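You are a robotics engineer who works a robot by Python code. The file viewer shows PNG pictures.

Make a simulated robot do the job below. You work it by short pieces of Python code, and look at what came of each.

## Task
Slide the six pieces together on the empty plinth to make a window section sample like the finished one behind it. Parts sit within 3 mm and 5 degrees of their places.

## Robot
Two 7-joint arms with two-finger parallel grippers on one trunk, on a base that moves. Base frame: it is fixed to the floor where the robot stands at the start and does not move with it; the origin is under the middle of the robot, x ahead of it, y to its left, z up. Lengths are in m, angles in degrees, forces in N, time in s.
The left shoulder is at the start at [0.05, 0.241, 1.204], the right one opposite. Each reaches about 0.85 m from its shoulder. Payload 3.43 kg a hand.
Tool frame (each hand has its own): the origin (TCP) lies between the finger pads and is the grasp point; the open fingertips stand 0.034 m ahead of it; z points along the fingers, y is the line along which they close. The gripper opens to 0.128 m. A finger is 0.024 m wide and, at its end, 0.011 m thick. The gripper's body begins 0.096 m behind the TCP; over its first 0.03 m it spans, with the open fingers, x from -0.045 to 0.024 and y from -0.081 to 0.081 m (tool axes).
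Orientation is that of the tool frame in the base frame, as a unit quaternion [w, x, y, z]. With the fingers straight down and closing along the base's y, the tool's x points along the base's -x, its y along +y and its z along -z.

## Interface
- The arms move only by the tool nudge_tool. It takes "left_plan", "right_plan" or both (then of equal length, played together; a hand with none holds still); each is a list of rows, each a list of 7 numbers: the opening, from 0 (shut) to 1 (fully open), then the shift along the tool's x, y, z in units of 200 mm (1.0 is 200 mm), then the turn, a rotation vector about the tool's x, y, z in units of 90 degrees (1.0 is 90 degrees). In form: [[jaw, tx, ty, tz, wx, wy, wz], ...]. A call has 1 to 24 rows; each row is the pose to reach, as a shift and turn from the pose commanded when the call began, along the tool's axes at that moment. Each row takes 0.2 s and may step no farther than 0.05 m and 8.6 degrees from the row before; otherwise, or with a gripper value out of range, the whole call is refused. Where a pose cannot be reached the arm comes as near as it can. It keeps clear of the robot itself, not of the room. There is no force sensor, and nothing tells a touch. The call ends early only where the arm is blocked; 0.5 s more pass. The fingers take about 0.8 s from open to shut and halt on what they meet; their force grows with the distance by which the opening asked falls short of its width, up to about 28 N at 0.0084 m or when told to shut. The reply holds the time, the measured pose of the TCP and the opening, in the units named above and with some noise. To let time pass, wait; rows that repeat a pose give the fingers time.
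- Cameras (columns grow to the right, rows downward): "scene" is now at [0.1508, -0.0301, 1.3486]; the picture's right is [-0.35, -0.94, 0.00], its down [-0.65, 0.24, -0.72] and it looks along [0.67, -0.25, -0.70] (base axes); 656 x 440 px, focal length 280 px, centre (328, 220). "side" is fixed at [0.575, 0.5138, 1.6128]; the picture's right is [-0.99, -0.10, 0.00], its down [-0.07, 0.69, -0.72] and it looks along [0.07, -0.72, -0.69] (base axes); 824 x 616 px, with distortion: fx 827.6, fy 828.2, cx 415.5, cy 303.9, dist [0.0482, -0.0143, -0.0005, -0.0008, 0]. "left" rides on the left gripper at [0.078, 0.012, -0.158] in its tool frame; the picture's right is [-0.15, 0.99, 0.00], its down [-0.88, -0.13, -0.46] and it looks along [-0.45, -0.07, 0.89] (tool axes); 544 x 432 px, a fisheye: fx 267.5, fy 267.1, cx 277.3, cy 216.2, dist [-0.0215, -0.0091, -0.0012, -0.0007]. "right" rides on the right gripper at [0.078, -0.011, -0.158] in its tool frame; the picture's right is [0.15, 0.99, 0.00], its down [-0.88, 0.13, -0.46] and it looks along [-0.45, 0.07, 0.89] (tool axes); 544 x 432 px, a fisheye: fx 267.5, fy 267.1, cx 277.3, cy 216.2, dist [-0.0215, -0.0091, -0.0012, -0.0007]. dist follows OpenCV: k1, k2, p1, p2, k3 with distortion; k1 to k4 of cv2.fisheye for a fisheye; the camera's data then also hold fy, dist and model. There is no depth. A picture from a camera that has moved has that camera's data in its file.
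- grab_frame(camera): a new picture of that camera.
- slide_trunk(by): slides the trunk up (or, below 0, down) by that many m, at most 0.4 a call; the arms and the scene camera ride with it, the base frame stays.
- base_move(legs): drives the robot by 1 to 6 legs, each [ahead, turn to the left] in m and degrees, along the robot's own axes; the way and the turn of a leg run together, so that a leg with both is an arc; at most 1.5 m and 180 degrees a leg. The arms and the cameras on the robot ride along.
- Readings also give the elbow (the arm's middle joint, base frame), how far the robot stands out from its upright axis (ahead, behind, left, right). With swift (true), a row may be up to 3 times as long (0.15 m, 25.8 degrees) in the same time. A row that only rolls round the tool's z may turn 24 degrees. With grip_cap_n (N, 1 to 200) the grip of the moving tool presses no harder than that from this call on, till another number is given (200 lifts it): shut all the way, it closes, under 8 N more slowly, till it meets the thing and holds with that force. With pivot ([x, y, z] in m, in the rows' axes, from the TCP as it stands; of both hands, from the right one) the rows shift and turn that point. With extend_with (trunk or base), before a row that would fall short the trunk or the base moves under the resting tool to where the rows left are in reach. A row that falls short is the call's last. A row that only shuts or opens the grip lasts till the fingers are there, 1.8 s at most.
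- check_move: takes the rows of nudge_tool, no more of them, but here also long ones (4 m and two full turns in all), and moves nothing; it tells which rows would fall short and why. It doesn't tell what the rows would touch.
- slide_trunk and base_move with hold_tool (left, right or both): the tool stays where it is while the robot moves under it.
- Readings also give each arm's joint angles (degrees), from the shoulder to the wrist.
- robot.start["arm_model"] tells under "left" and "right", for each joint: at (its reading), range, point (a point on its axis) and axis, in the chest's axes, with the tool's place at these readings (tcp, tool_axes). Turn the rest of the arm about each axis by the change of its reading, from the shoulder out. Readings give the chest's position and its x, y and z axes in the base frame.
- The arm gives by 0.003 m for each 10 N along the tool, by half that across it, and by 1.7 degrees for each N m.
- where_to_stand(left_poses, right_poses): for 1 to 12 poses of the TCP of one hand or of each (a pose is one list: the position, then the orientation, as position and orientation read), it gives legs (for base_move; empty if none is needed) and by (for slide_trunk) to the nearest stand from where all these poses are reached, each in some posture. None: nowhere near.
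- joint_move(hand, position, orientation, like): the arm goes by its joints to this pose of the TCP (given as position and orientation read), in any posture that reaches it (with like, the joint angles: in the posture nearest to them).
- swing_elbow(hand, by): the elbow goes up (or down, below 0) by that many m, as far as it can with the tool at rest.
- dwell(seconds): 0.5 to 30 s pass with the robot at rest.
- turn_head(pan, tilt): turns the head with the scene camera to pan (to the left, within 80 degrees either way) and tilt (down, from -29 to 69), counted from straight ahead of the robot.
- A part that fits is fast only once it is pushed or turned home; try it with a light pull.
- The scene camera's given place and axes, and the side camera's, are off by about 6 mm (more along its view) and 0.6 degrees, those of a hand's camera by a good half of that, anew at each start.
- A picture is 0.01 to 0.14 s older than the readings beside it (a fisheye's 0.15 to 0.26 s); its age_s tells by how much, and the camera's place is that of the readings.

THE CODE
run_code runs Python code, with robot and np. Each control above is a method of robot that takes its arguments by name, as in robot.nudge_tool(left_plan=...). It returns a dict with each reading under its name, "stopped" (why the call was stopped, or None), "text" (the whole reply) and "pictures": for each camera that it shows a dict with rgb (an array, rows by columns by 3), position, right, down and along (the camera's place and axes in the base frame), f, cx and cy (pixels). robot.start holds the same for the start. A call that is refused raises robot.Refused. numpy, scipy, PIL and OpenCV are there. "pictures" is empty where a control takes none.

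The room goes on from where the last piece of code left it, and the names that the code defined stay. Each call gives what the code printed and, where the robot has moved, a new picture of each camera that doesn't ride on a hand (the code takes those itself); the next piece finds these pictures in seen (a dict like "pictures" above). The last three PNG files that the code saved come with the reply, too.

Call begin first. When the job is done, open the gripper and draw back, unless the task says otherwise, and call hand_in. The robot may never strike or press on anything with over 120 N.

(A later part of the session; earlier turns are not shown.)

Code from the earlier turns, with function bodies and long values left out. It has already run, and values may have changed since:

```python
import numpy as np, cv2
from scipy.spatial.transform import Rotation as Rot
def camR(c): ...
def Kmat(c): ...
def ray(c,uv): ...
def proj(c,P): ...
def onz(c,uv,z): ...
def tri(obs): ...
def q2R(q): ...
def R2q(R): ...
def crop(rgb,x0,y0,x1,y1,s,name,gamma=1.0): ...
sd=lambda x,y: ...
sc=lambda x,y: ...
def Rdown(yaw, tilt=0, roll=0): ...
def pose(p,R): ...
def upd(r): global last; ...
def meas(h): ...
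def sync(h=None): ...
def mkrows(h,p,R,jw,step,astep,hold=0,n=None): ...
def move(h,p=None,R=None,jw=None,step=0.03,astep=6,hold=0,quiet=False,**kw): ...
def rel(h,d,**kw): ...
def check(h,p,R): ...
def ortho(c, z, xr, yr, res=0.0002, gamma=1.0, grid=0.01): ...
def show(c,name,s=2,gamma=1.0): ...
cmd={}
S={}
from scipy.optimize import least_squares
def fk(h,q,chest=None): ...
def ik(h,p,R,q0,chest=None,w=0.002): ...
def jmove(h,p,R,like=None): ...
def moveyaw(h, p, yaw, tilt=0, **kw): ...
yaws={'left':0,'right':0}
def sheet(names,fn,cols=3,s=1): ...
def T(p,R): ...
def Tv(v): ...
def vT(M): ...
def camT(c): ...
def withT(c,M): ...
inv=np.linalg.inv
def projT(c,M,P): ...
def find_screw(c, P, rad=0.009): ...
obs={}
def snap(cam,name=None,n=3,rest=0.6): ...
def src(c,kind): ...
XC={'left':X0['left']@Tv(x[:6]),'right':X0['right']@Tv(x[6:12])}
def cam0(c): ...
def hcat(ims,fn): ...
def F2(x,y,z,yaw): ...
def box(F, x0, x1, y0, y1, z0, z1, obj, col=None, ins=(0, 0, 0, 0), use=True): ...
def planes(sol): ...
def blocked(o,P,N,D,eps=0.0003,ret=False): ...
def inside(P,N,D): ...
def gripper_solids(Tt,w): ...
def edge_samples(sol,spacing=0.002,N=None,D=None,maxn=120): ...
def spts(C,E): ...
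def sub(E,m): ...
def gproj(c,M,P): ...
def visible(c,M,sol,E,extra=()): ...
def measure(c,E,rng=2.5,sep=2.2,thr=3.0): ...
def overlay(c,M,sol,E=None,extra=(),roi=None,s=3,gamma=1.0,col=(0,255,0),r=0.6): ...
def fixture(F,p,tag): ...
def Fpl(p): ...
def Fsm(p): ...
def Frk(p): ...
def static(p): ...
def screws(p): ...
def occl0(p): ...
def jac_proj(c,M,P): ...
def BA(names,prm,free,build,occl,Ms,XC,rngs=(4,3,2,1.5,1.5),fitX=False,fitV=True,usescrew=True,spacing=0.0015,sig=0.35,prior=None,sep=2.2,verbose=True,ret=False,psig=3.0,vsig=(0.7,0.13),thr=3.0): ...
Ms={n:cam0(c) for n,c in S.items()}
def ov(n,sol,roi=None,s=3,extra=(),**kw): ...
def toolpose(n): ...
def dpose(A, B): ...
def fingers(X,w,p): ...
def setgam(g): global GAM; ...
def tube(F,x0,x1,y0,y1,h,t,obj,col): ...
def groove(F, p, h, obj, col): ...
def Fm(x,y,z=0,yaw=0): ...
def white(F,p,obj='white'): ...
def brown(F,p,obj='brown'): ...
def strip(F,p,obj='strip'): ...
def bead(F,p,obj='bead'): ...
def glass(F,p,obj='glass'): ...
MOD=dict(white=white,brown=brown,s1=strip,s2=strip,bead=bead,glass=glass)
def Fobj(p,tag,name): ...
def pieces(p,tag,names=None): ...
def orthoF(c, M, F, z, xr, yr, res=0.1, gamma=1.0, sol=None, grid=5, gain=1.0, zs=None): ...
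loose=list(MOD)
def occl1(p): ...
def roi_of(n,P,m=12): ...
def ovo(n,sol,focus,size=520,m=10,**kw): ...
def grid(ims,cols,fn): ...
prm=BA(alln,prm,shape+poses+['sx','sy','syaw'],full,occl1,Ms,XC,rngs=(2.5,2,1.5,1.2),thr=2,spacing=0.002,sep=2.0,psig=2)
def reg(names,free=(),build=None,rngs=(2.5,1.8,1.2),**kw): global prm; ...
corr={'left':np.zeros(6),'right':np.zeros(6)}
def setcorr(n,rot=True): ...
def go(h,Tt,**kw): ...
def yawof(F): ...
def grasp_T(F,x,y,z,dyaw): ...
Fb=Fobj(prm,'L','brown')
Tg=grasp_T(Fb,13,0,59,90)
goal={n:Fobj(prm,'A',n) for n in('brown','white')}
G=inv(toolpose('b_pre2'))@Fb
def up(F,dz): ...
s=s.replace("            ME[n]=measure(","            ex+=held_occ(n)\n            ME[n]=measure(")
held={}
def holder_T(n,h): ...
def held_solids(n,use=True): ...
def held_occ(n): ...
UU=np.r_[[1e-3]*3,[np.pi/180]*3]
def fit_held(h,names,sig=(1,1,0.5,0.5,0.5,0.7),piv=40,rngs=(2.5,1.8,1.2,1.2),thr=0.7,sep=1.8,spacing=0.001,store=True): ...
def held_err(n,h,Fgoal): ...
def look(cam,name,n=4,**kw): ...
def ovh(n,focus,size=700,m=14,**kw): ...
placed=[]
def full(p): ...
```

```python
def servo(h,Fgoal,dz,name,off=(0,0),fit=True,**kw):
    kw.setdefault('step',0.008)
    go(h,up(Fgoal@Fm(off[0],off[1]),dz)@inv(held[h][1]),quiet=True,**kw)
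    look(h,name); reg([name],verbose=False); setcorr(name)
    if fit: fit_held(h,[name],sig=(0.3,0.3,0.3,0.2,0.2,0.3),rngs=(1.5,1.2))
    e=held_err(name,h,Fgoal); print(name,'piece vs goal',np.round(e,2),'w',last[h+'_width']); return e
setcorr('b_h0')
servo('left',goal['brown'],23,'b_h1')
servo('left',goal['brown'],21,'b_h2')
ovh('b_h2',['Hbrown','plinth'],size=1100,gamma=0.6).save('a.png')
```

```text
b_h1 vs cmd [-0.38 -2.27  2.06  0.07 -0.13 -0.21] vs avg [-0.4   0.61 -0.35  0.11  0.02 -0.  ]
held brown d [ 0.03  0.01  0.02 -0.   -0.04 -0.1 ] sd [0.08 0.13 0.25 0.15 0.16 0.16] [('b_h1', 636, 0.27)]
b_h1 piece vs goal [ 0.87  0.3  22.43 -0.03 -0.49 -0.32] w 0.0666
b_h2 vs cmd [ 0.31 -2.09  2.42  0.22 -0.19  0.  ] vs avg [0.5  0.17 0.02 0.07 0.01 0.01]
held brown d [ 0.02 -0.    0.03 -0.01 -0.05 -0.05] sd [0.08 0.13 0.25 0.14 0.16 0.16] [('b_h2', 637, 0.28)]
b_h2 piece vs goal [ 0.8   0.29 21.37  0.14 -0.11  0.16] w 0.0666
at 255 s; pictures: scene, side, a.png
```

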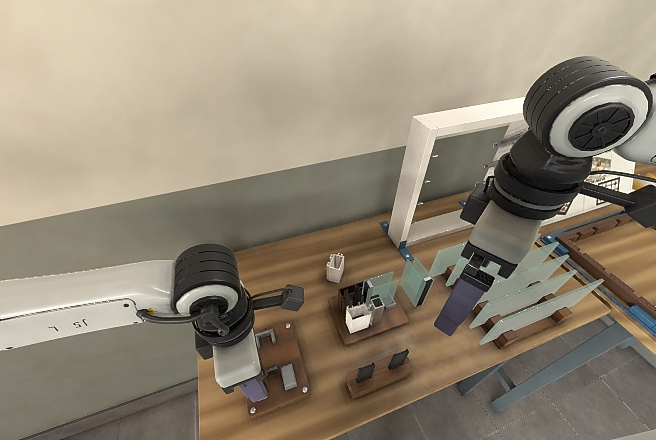

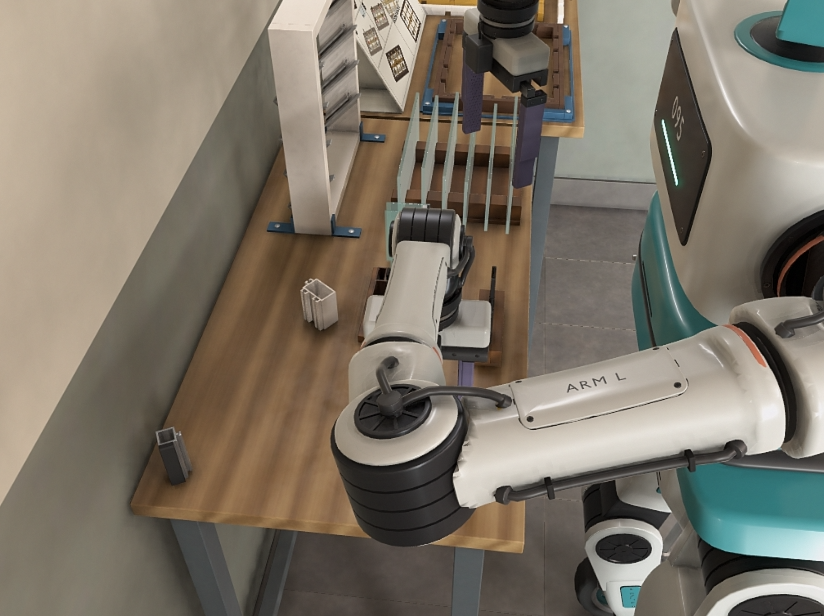

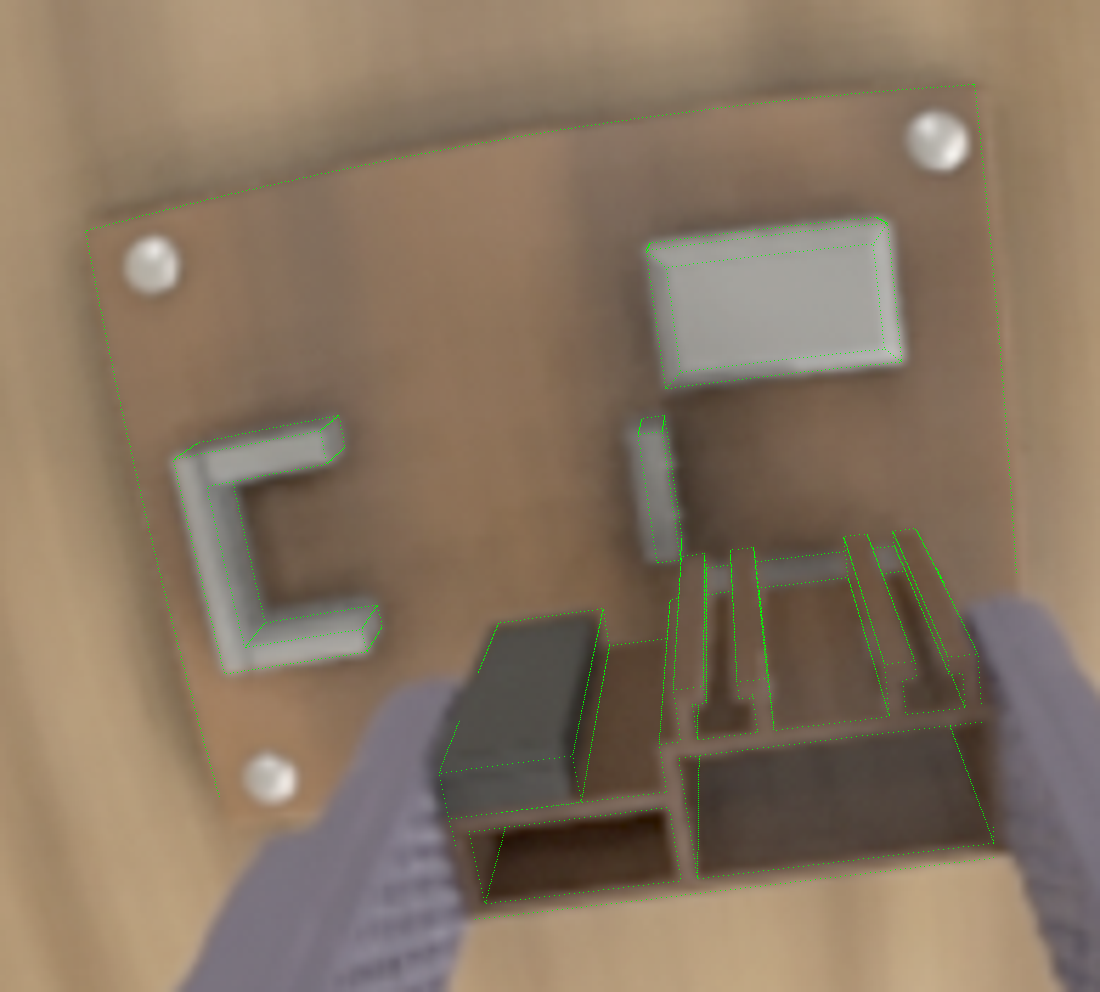

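```python
servo('left',goal['brown'],18,'b_h3',step=0.003)
servo('left',goal['brown'],13,'b_h4',step=0.003)
servo('left',goal['brown'],6,'b_h5',step=0.003)
ovh('b_h5',['Hbrown','plinth'],size=1100,gamma=0.6).save('a.png')
```

```text
b_h3 vs cmd [ 0.11 -1.23  1.97 -0.14 -0.05  0.15] vs avg [-0.01 -0.66  0.42  0.06  0.02  0.05]
held brown d [-0.05  0.01  0.01  0.01 -0.02 -0.04] sd [0.08 0.14 0.25 0.16 0.17 0.16] [('b_h3', 633, 0.3)]
b_h3 piece vs goal [-0.38  0.45 17.59 -0.35  0.11  0.11] w 0.0666
b_h4 vs cmd [ 0.3  -1.54  1.38  0.09 -0.11  0.22] vs avg [ 0.23 -1.09 -0.64  0.05 -0.02 -0.08]
held brown d [-0.02  0.01 -0.02  0.02  0.01  0.01] sd [0.09 0.14 0.25 0.17 0.17 0.17] [('b_h4', 619, 0.39)]
b_h4 piece vs goal [ 0.22 -0.06 12.38  0.25 -0.04  0.08] w 0.0666
b_h5 vs cmd [ 0.51 -1.59  1.81  0.18 -0.2   0.33] vs avg [ 0.39 -0.18  0.24  0.07  0.06  0.01]
held brown d [ 0.01 -0.01 -0.   -0.01 -0.    0.  ] sd [0.09 0.14 0.25 0.18 0.17 0.17] [('b_h5', 607, 0.37)]
b_h5 piece vs goal [ 0.32  0.    6.4   0.08 -0.09  0.11] w 0.0666
at 260 s; pictures: scene, side, a.png
```

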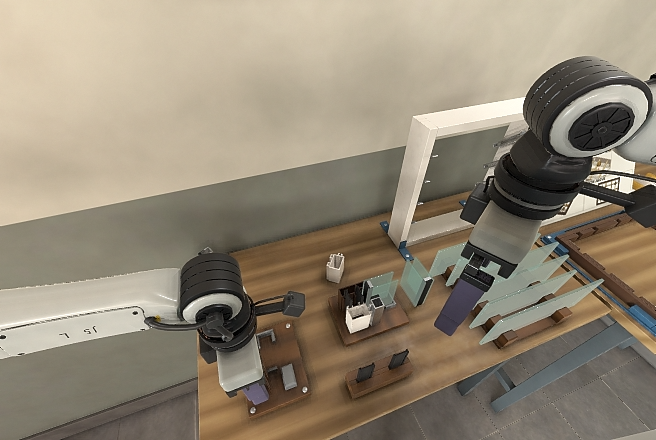

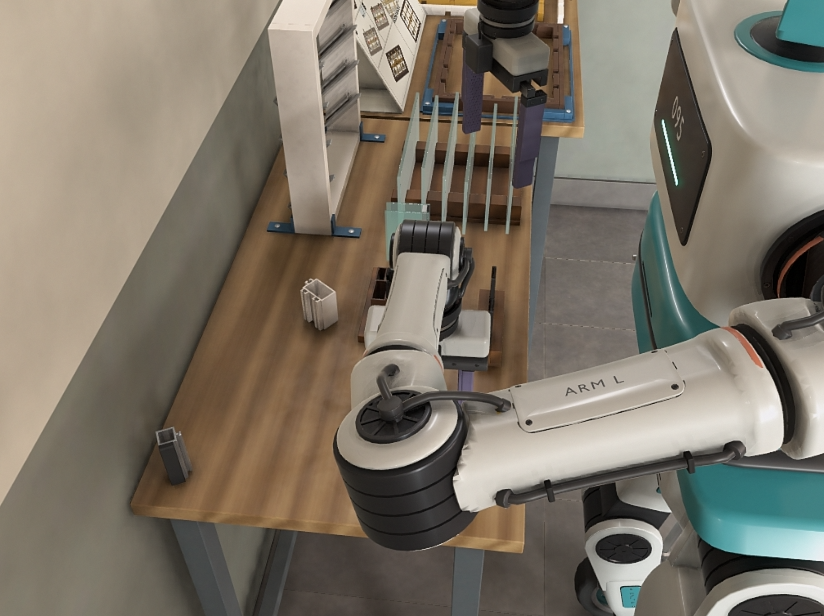

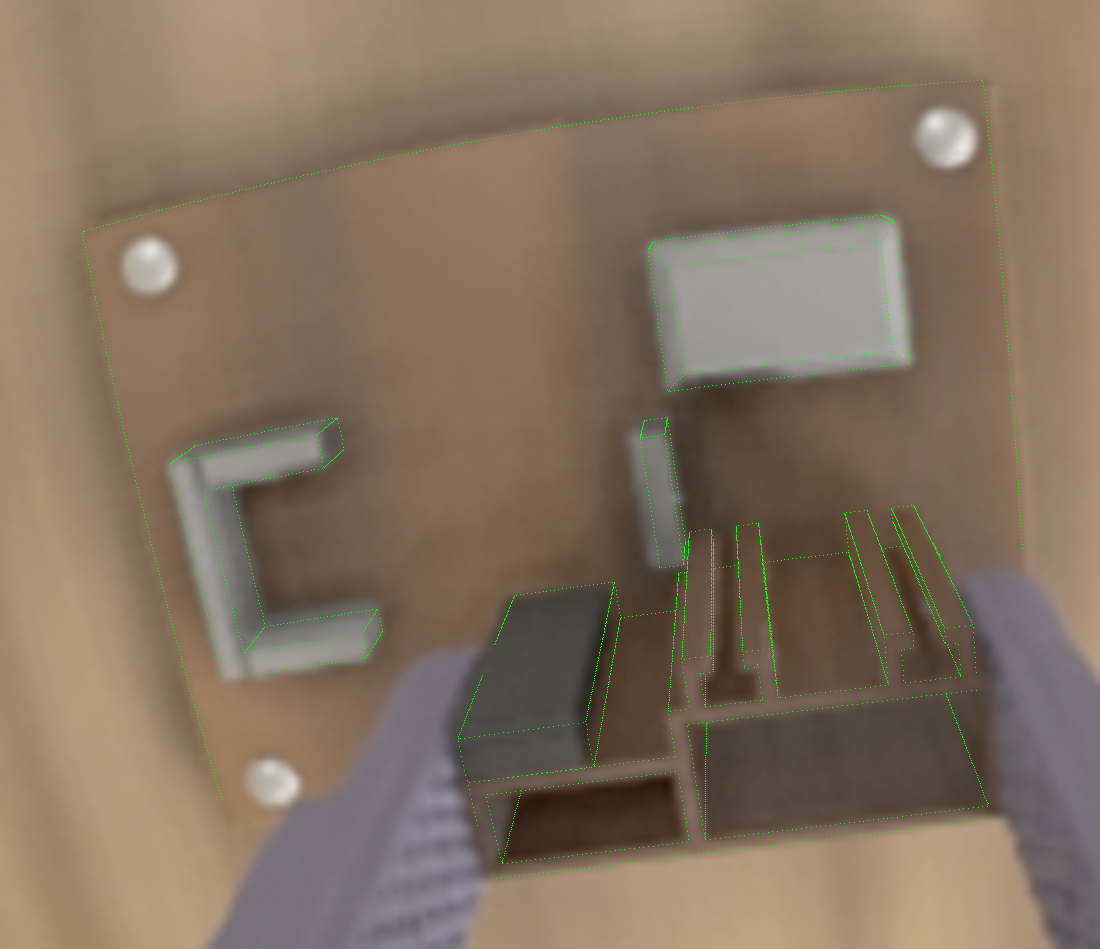

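```python
servo('left',goal['brown'],1.0,'b_h6',step=0.002)
rel('left',[0,0,-0.0025],step=0.001); look('left','b_h7'); reg(['b_h7'],verbose=False); fit_held('left',['b_h7'],sig=(0.3,0.3,1,0.2,0.2,0.3)); print(held_err('b_h7','left',goal['brown']))
```

```text
b_h6 vs cmd [ 0.47 -1.31  1.78  0.05 -0.09  0.07] vs avg [ 0.23 -0.23  0.64 -0.    0.07 -0.02]
held brown d [ 0.04  0.01 -0.    0.    0.03  0.02] sd [0.09 0.14 0.25 0.18 0.18 0.17] [('b_h6', 590, 0.31)]
b_h6 piece vs goal [-0.14  0.22  0.99 -0.13  0.13 -0.23] w 0.0666
left at [ 0.619  -0.0982  0.8527] err mm [-0.2 -0.7  2.8] rot [ 0.03 -0.25  0.08] w 0.0666 j [77.7, 17.1, -102.4, 105.4, -105.2, 78.1, 1.1]
b_h7 vs cmd [ 0.41 -1.44  3.58  0.08 -0.28  0.07] vs avg [ 0.61 -0.54  0.49  0.    0.01 -0.01]
held brown d [-0.06 -0.   -0.01 -0.01  0.04  0.02] sd [0.1  0.22 0.44 0.19 0.18 0.17] [('b_h7', 573, 0.29)]
[-0.0916  0.1247  0.2384 -0.094  -0.0164 -0.2213]
at 262 s; pictures: scene, side
```

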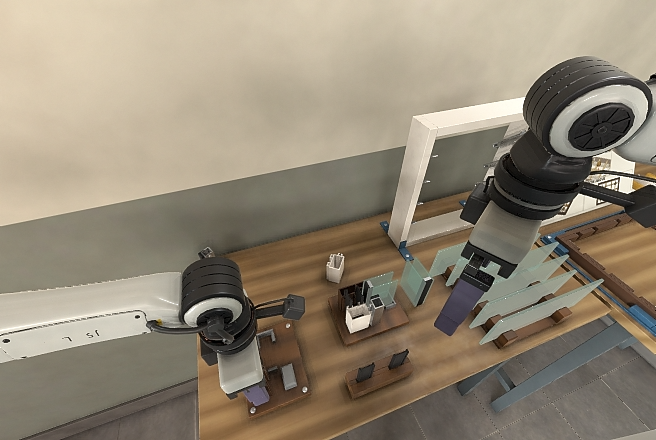

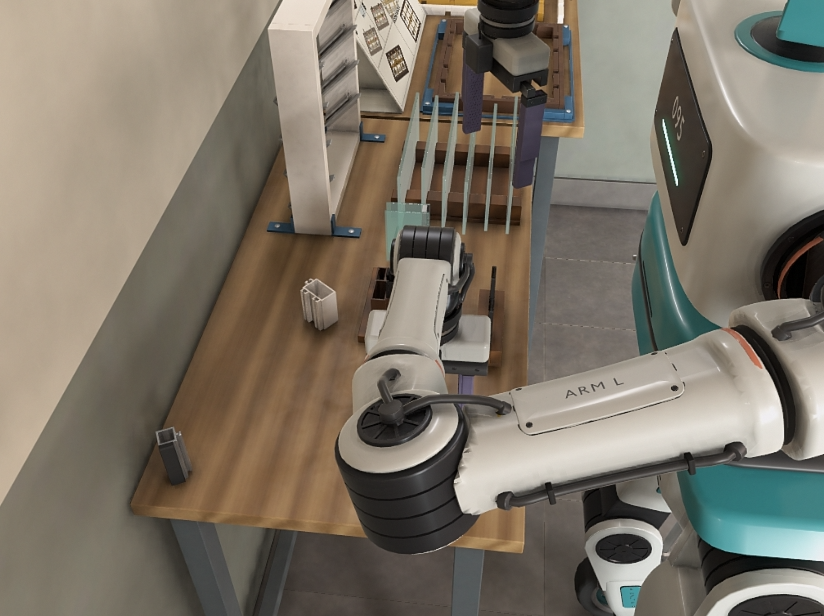

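```python
rel('left',[0,0,0.0015],step=0.001,quiet=True)
move('left',jw=0.66,hold=1,quiet=True); held.pop('left'); placed.append('brown')
rel('left',[0,0,0.05],step=0.012,quiet=True); look('left','b_done')
rel('left',[0,0,0.06],quiet=True)
move('left',[0.58,0.17,1.03],quiet=True)
Fw=Fobj(prm,'L','white'); Tg=grasp_T(Fw,3.2,-0.5,59,90); print(yawof(Fw))
corr['right']=np.array([0.2,-0.3,0.5,0,0,0])
moveyaw('right',[0.66,-0.33,1.0],51.6,quiet=True)
go('right',up(Tg,120),jw=0.6); go('right',up(Tg,75)); look('right','w_pre0')
go('right',up(Tg,42),step=0.015); look('right','w_pre1')
reg(['b_done'],['Abrownx','Abrowny','Abrowna'])
reg(['w_pre0','w_pre1','rd13'],['Lwhitex','Lwhitey','Lwhitea'])
sol=full(prm)
hcat([ovo('b_done',sol,['Abrown'],size=700,gamma=0.6),ovo('w_pre1',sol,['Lwhite'],size=700)],'a.png'); show(S['w_pre1'],'b.png')
```

```text
-38.36000000844716
right at [ 0.7945 -0.3177  0.9578] err mm [2.9 0.8 0. ] rot [-0.15  0.31  0.16] w 0.0768 j [78.6, 35.5, -79.0, 84.1, 80.4, -93.6, -4.2]
right at [ 0.7919 -0.3176  0.9136] err mm [0.3 0.9 0.8] rot [-0.15  0.05  0.21] w 0.0768 j [74.2, 35.2, -80.4, 83.0, 77.1, -89.0, -4.7]
right at [ 0.7934 -0.3181  0.8796] err mm [ 1.8  0.4 -0.2] rot [-0.15  0.05  0.06] w 0.0768 j [72.2, 34.3, -82.9, 80.5, 75.9, -84.8, -5.5]
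Abrownx=-36.65(0.26) Abrowny=26.74(0.22) Abrowna=0.26(0.44)
{'b_done': (1260, 0.3)}
b_done vs cmd [ 0.11 -2.8   1.47  0.12 -0.23  0.09] vs avg [-1.06 -0.48 -0.09 -0.    0.05 -0.03]
Lwhitex=789.75(0.08) Lwhitey=-316.21(0.08) Lwhitea=-38.11(0.20)
{'w_pre0': (1733, 0.36), 'w_pre1': (1776, 0.36), 'rd13': (2148, 0.42)}
w_pre0 vs cmd [-0.54  1.09  0.25 -0.24  0.09  0.13] vs avg [-0.09  0.54 -0.45 -0.07  0.04 -0.01]
w_pre1 vs cmd [ 1.09  1.44 -0.71 -0.21  0.08  0.17] vs avg [-0.8   1.39 -0.72 -0.04  0.05  0.01]
rd13 vs cmd [ 0.48  0.83 -0.41 -0.04  0.09 -0.16] vs avg [ 0.08  0.66 -0.04 -0.14  0.14 -0.05]
at 275 s; pictures: scene, side, a.png, b.png
```

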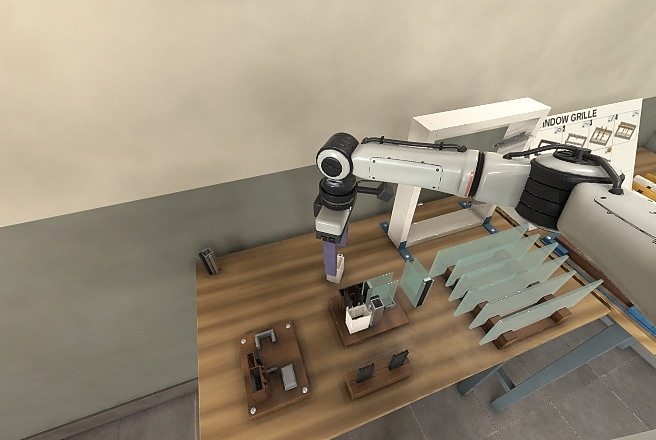

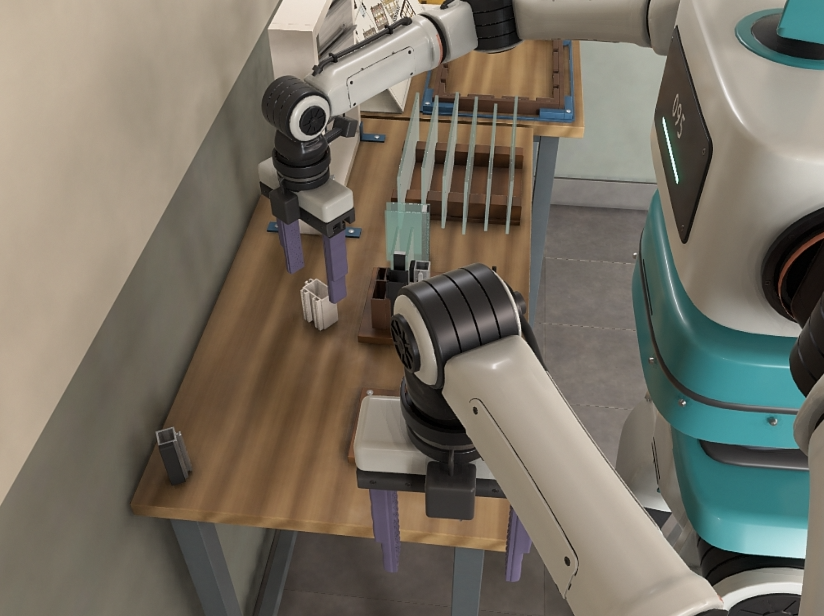

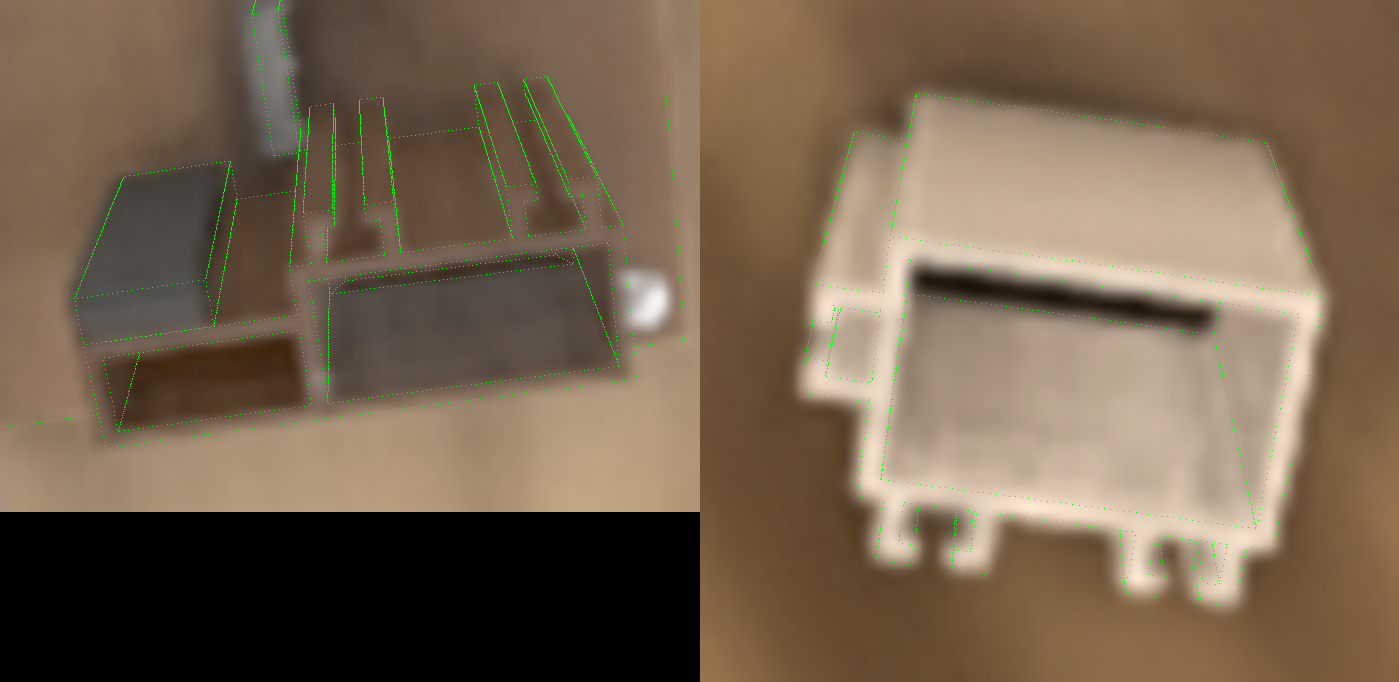

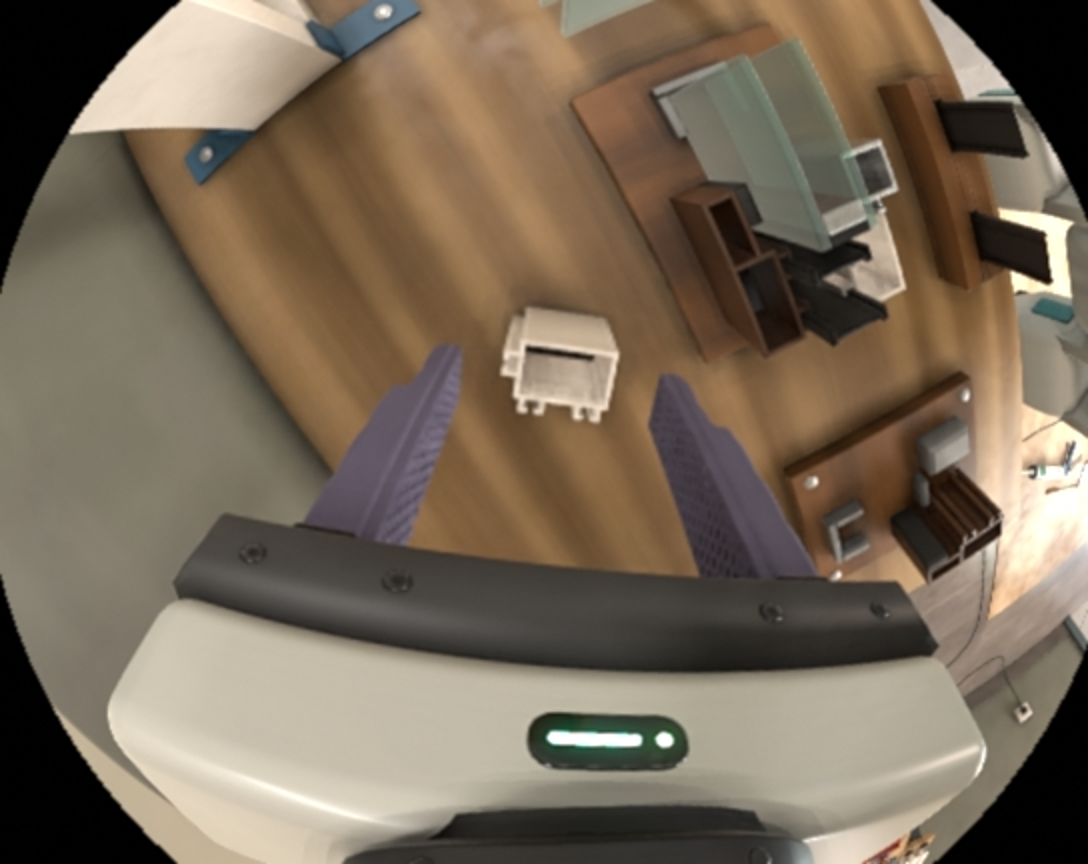

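```python
setcorr('w_pre1'); Fw=Fobj(prm,'L','white'); Tg=grasp_T(Fw,3.2,-1.0,59,90)
go('right',Tg,step=0.01,jw=0.52); look('right','w_pre2'); reg(['w_pre2'],verbose=False); print('tool vs wanted',np.round(dpose(toolpose('w_pre2'),Tg),2))
e=dpose(toolpose('w_pre2'),Tg)
assert np.abs(e[:3]).max()<2.5
move('right',jw=0.0,hold=3,grip_cap_n=15); print('width',last['right_width'])
loose.remove('white'); held['right']=('white',inv(toolpose('w_pre2'))@Fw)
rel('right',[0,0,0.02],step=0.007,quiet=True); rel('right',[0,0,0.09],step=0.02); print('width',last['right_width'])
corr['right']=np.array([0.4,0.5,2,0,0,0])
Th=up(goal['white'],85)@inv(held['right'][1])
go('right',T(np.array([0.76,-0.17,Th[2,3]+0.01]),Th[:3,:3]),step=0.02,astep=5,quiet=True)
go('right',Th,step=0.02,astep=5)
look('right','w_h0'); reg(['w_h0']); fit_held('right',['w_h0']); setcorr('w_h0'); print(held_err('w_h0','right',goal['white']))
ovh('w_h0',['Hwhite','plinth'],size=1000,gamma=0.8).save('a.png')
```

```text
right at [ 0.7913 -0.3194  0.8393] err mm [0.7 1.  0.3] rot [ 0.15 -0.12 -0.03] w 0.0665 j [68.3, 33.5, -83.6, 78.0, 73.6, -80.4, -6.7]
w_pre2 vs cmd [0.03 2.07 0.38 0.07 0.02 0.11] vs avg [-0.47  0.78  0.8  -0.04  0.11  0.09]
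tool vs wanted [-1.06  0.64  1.09  0.28 -0.06 -0.06]
right at [ 0.7914 -0.3194  0.8395] err mm [0.8 1.  0.5] rot [ 0.15 -0.12 -0.03] w 0.0458 j [68.3, 33.5, -83.6, 78.0, 73.6, -80.4, -6.7]
width 0.0458
right at [ 0.7896 -0.322   0.9504] err mm [-1.  -1.6  1.4] rot [ 0.15 -0.12 -0.03] w 0.0458 j [77.9, 36.7, -79.5, 85.0, 80.2, -92.1, -4.3]
width 0.0458
right at [ 0.6069 -0.1497  0.9375] err mm [0.7 1.1 1.2] rot [0.07 0.2  0.06] w 0.0458 j [75.3, 20.7, -86.1, 114.4, 77.3, -94.2, 4.0]

{'w_h0': (1157, 0.31)}
w_h0 vs cmd [ 1.3  -0.27 -0.25 -0.04  0.06  0.1 ] vs avg [ 0.5  -0.86 -1.17 -0.09  0.02  0.02]
held white d [-1.25  0.1  -0.06  0.06 -0.21 -0.26] sd [0.05 0.14 0.32 0.14 0.16 0.17] [('w_h0', 355, 0.13)]
[-0.2555 -0.6517 82.6851  0.0268 -0.1496 -0.1658]
at 286 s; pictures: scene, side, a.png
```

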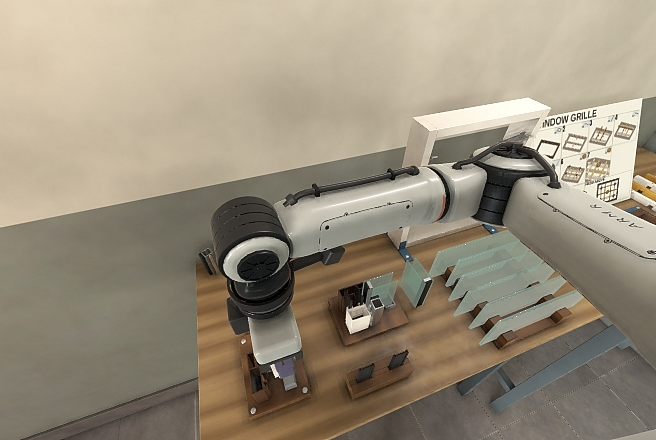

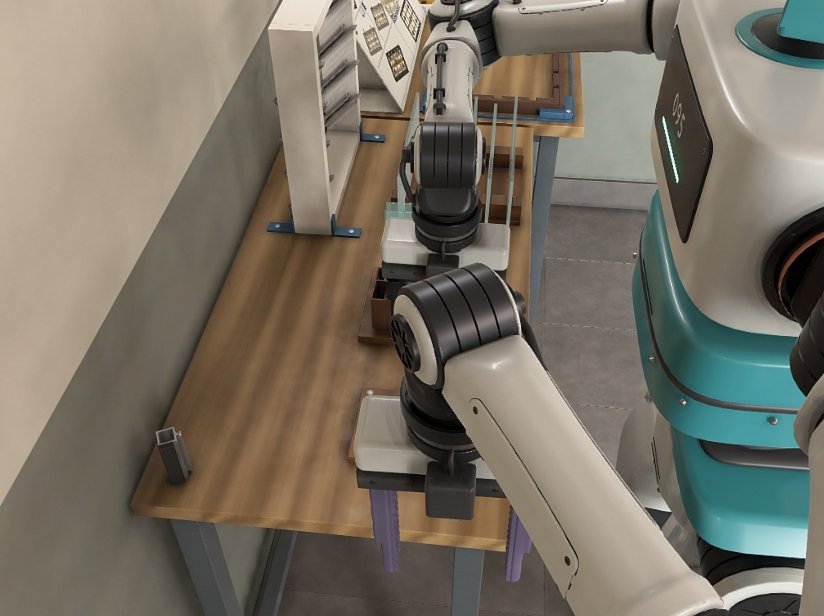

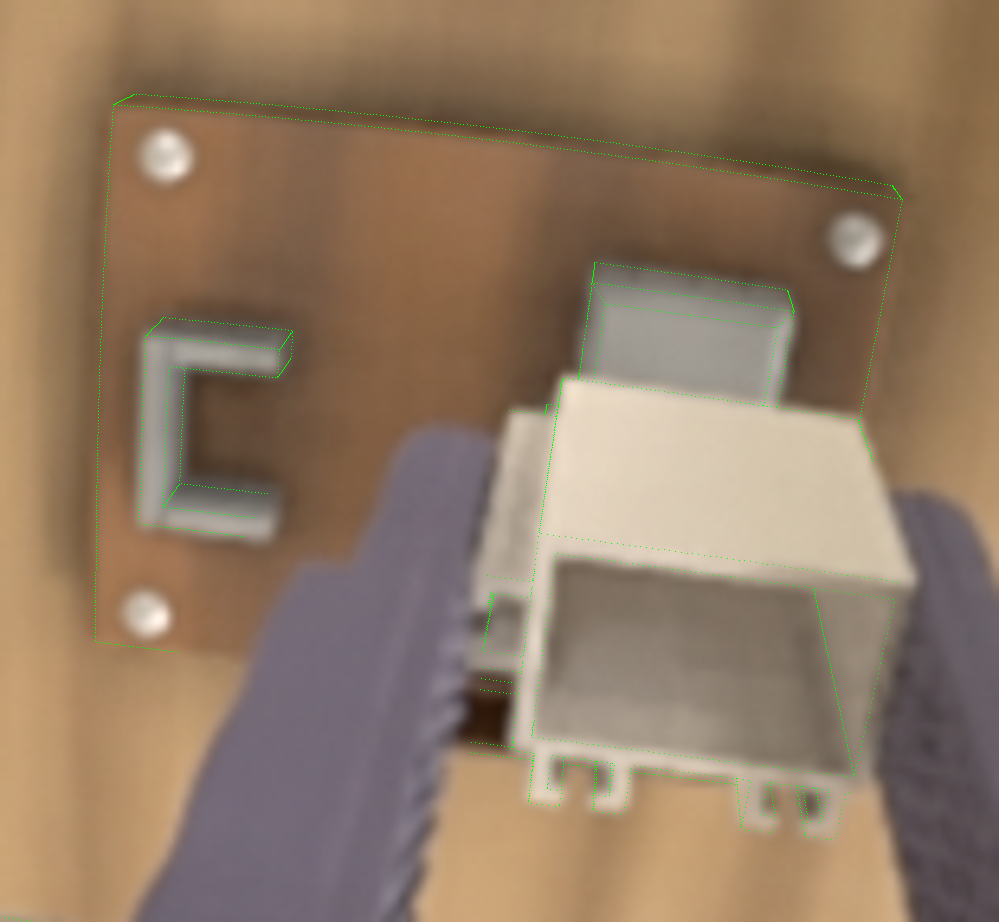

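```python
servo('right',goal['white'],40,'w_h1',step=0.012)
servo('right',goal['white'],23,'w_h2',step=0.006)
e=servo('right',goal['white'],19,'w_h3',step=0.003)
assert np.abs(e[:2]).max()<1.3
servo('right',goal['white'],13,'w_h4',step=0.003)
servo('right',goal['white'],6,'w_h5',step=0.003)
ovh('w_h5',['Hwhite','plinth'],size=1100,gamma=0.8).save('a.png')
```

```text
w_h1 vs cmd [-0.42 -0.44 -0.76  0.06 -0.04 -0.04] vs avg [ 0.93 -0.09 -0.02 -0.06  0.06  0.04]
held white d [ 0.01  0.01  0.07 -0.01 -0.03 -0.03] sd [0.05 0.1  0.23 0.11 0.13 0.15] [('w_h1', 352, 0.12)]
w_h1 piece vs goal [-1.58 -0.09 39.56  0.08 -0.13 -0.17] w 0.0458
w_h2 vs cmd [ 0.68 -0.27  0.32  0.09 -0.16  0.26] vs avg [ 0.72 -0.36  0.68 -0.08  0.05  0.08]
held white d [ 0.02  0.02 -0.04 -0.   -0.01 -0.07] sd [0.05 0.1  0.23 0.11 0.13 0.15] [('w_h2', 354, 0.13)]
w_h2 piece vs goal [ 1.24  0.22 24.03  0.03 -0.13  0.24] w 0.0458
w_h3 vs cmd [-0.26  0.48 -0.01  0.09 -0.27 -0.03] vs avg [ 0.92 -0.16  0.43 -0.1   0.03  0.01]
held white d [ 0.   -0.   -0.01  0.02 -0.03 -0.02] sd [0.05 0.1  0.23 0.11 0.13 0.15] [('w_h3', 357, 0.14)]
w_h3 piece vs goal [-0.8   0.78 18.67  0.03 -0.15 -0.31] w 0.0458
w_h4 vs cmd [ 0.45  0.86  0.22 -0.06  0.    0.  ] vs avg [ 0.33 -0.53  0.11 -0.12  0.03  0.03]
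held white d [-0.02 -0.01  0.02 -0.    0.01  0.02] sd [0.05 0.1  0.23 0.11 0.14 0.15] [('w_h4', 355, 0.15)]
w_h4 piece vs goal [ 0.39  0.21 13.26 -0.16  0.28  0.05] w 0.0458
w_h5 vs cmd [ 0.8   0.64  0.63 -0.19  0.29  0.04] vs avg [ 1.09 -0.37  0.41 -0.1   0.03 -0.  ]
held white d [ 0.01 -0.01  0.    0.06  0.   -0.03] sd [0.05 0.1  0.23 0.11 0.13 0.15] [('w_h5', 358, 0.14)]
w_h5 piece vs goal [ 0.06 -0.32  6.42 -0.07  0.29  0.  ] w 0.0458
at 294 s; pictures: scene, side, a.png
```

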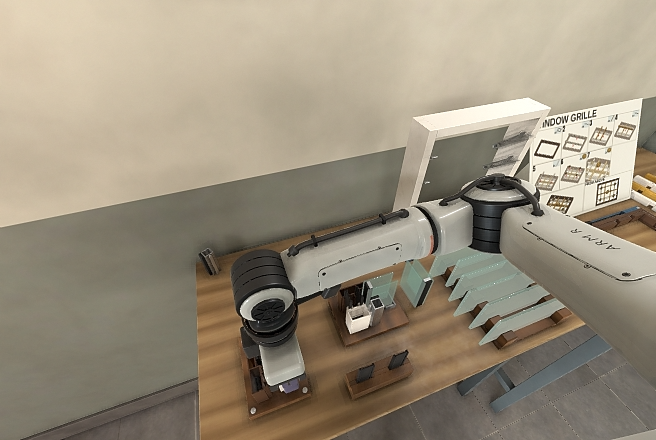

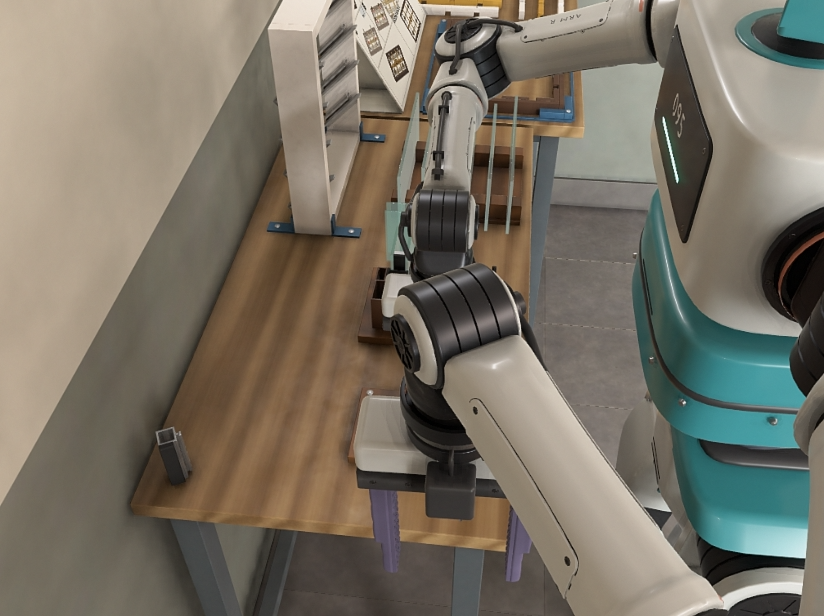

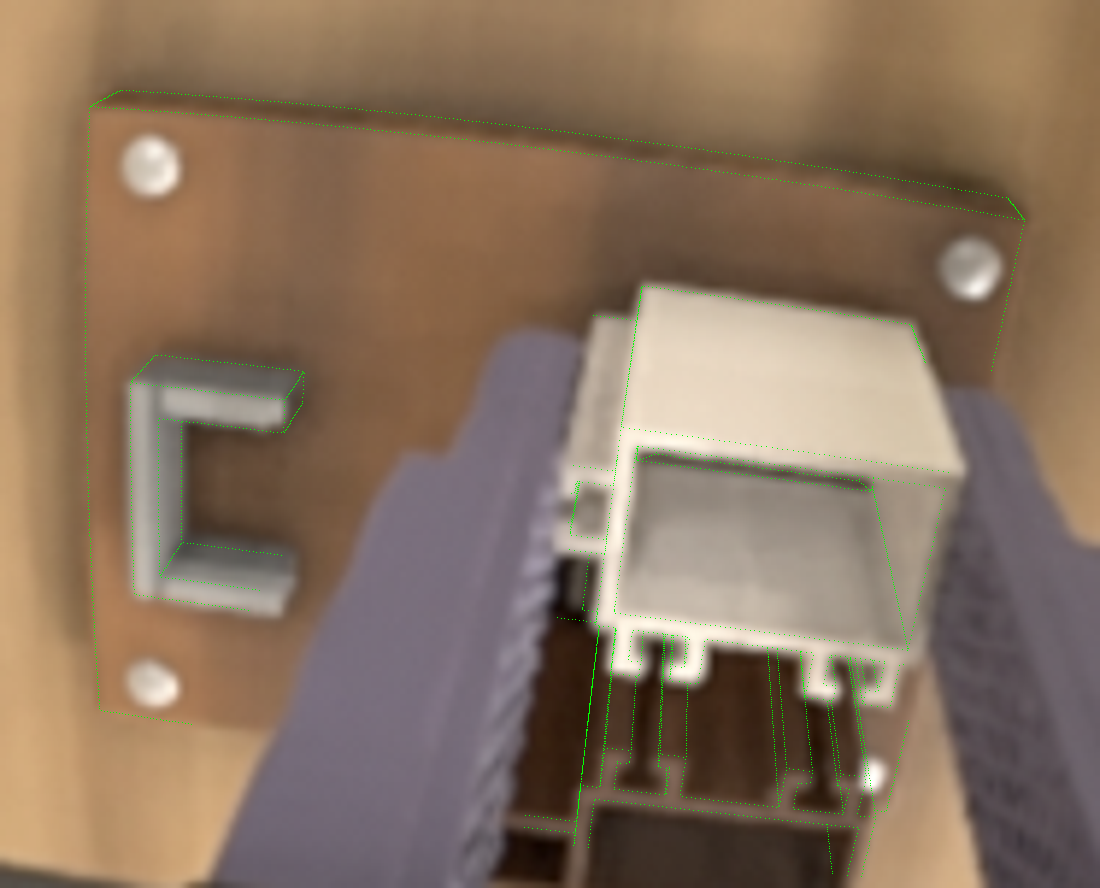

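```python
servo('right',goal['white'],1.0,'w_h6',step=0.002)
rel('right',[0,0,-0.0025],step=0.001); look('right','w_h7'); reg(['w_h7'],verbose=False); fit_held('right',['w_h7'],sig=(0.3,0.3,1,0.2,0.2,0.3)); e=held_err('w_h7','right',goal['white']); print(e)
assert e[2]<1.0
rel('right',[0,0,0.0015],step=0.001,quiet=True)
move('right',jw=0.5,hold=1,quiet=True); held.pop('right'); placed.append('white')
rel('right',[0,0,0.05],step=0.012,quiet=True); look('right','w_done')
rel('right',[0,0,0.03],jw=1.0,quiet=True)
def nadir(h,P,yaw,z):
    R=Rdown(yaw); o=R@XC[h][:3,3]; return T(np.array([P[0]-o[0],P[1]-o[1],z]),R)
PL=lambda x,y,z=0:(Fpl(prm)@np.array([x/1e3,y/1e3,z/1e3,1]))[:3]
Tn=nadir('right',PL(-36,3),-1,0.93); moveyaw('right',Tn[:3,3],-1,quiet=True)
go('right',nadir('right',PL(-48,3),-1,0.85),step=0.015); look('right','n0',n=6)
go('right',nadir('right',PL(-24,3),-1,0.85),step=0.015); look('right','n1',n=6)
go('right',nadir('right',PL(-13,-26),-1,0.85),step=0.015); look('right','n2',n=6)
Ap=['A'+n+k for n in('brown','white') for k in'xya']
reg(['n0','n1','n2','w_done'],Ap)
hcat([orthoF(S[n],Ms[n],Fpl(prm),55,(-60,14),(-40,40),res=0.09,gamma=0.6,sol=pieces(prm,'A',placed),zs=[55]) for n in('n0','n1')],'a.png')
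hcat([orthoF(S[n],Ms[n],Fpl(prm),55,(-60,14),(-40,40),res=0.09,gamma=0.6) for n in('n0','n1')],'b.png')
```

```text
w_h6 vs cmd [ 0.75  0.18  0.36  0.   -0.06  0.04] vs avg [ 0.69 -0.61  0.27 -0.09  0.06  0.05]
held white d [-0.02  0.    0.03  0.04  0.07  0.08] sd [0.05 0.1  0.23 0.11 0.14 0.16] [('w_h6', 340, 0.14)]
w_h6 piece vs goal [ 0.25 -0.23  0.74  0.24 -0.27  0.08] w 0.0458
right at [ 0.607  -0.151   0.8524] err mm [-0.1  0.   1.2] rot [-0.08 -0.02  0.03] w 0.0458 j [67.5, 20.6, -93.0, 109.4, 66.6, -86.6, 1.0]
w_h7 vs cmd [ 0.95  0.25  2.28 -0.08 -0.03  0.06] vs avg [ 1.13 -0.3   0.82 -0.06 -0.01  0.06]
held white d [ 0.    0.01 -0.    0.04  0.04  0.04] sd [0.05 0.14 0.33 0.11 0.14 0.16] [('w_h7', 347, 0.14)]
[ 0.3923 -0.2023  0.1538  0.2031 -0.2053  0.1322]
right at [ 0.6726 -0.109   0.8495] err mm [ 1.1  0.4 -0.1] rot [-0.23 -0.06  0.24] w 0.1278 j [64.0, 10.7, -85.0, 90.1, 64.5, -90.0, 79.5]
right at [ 0.695  -0.1085  0.8484] err mm [-0.5  1.3 -1.2] rot [-0.11  0.06  0.24] w 0.1278 j [64.9, 9.5, -84.1, 84.7, 65.3, -89.3, 75.2]
right at [ 0.706  -0.1378  0.8512] err mm [-0.   1.2  1.6] rot [-0.11 -0.06  0.12] w 0.1278 j [64.9, 14.1, -83.2, 86.9, 65.7, -89.0, 72.7]
Abrownx=-36.31(0.10) Abrowny=26.95(0.08) Abrowna=0.20(0.16) Awhitex=-36.64(0.05) Awhitey=-23.98(0.06) Awhitea=0.01(0.11)
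{'n0': (1492, 0.38), 'n1': (1368, 0.38), 'n2': (1556, 0.36), 'w_done': (1363, 0.28)}
n0 vs cmd [ 0.37  0.31 -0.06 -0.09 -0.02  0.2 ] vs avg [-0.41 -0.37 -0.15 -0.01  0.04 -0.01]
n1 vs cmd [-0.46  0.35 -0.07 -0.07 -0.06  0.22] vs avg [ 0.67 -0.84  0.46  0.03 -0.01  0.08]
n2 vs cmd [-1.03  0.86  1.27 -0.08  0.01  0.2 ] vs avg [ 0.01 -0.18 -0.11 -0.    0.03  0.05]
w_done vs cmd [ 1.18  0.81  0.12  0.12 -0.07 -0.  ] vs avg [ 0.95 -0.3   0.1  -0.17  0.03  0.07]
at 310 s; pictures: scene, side, a.png, b.png
```

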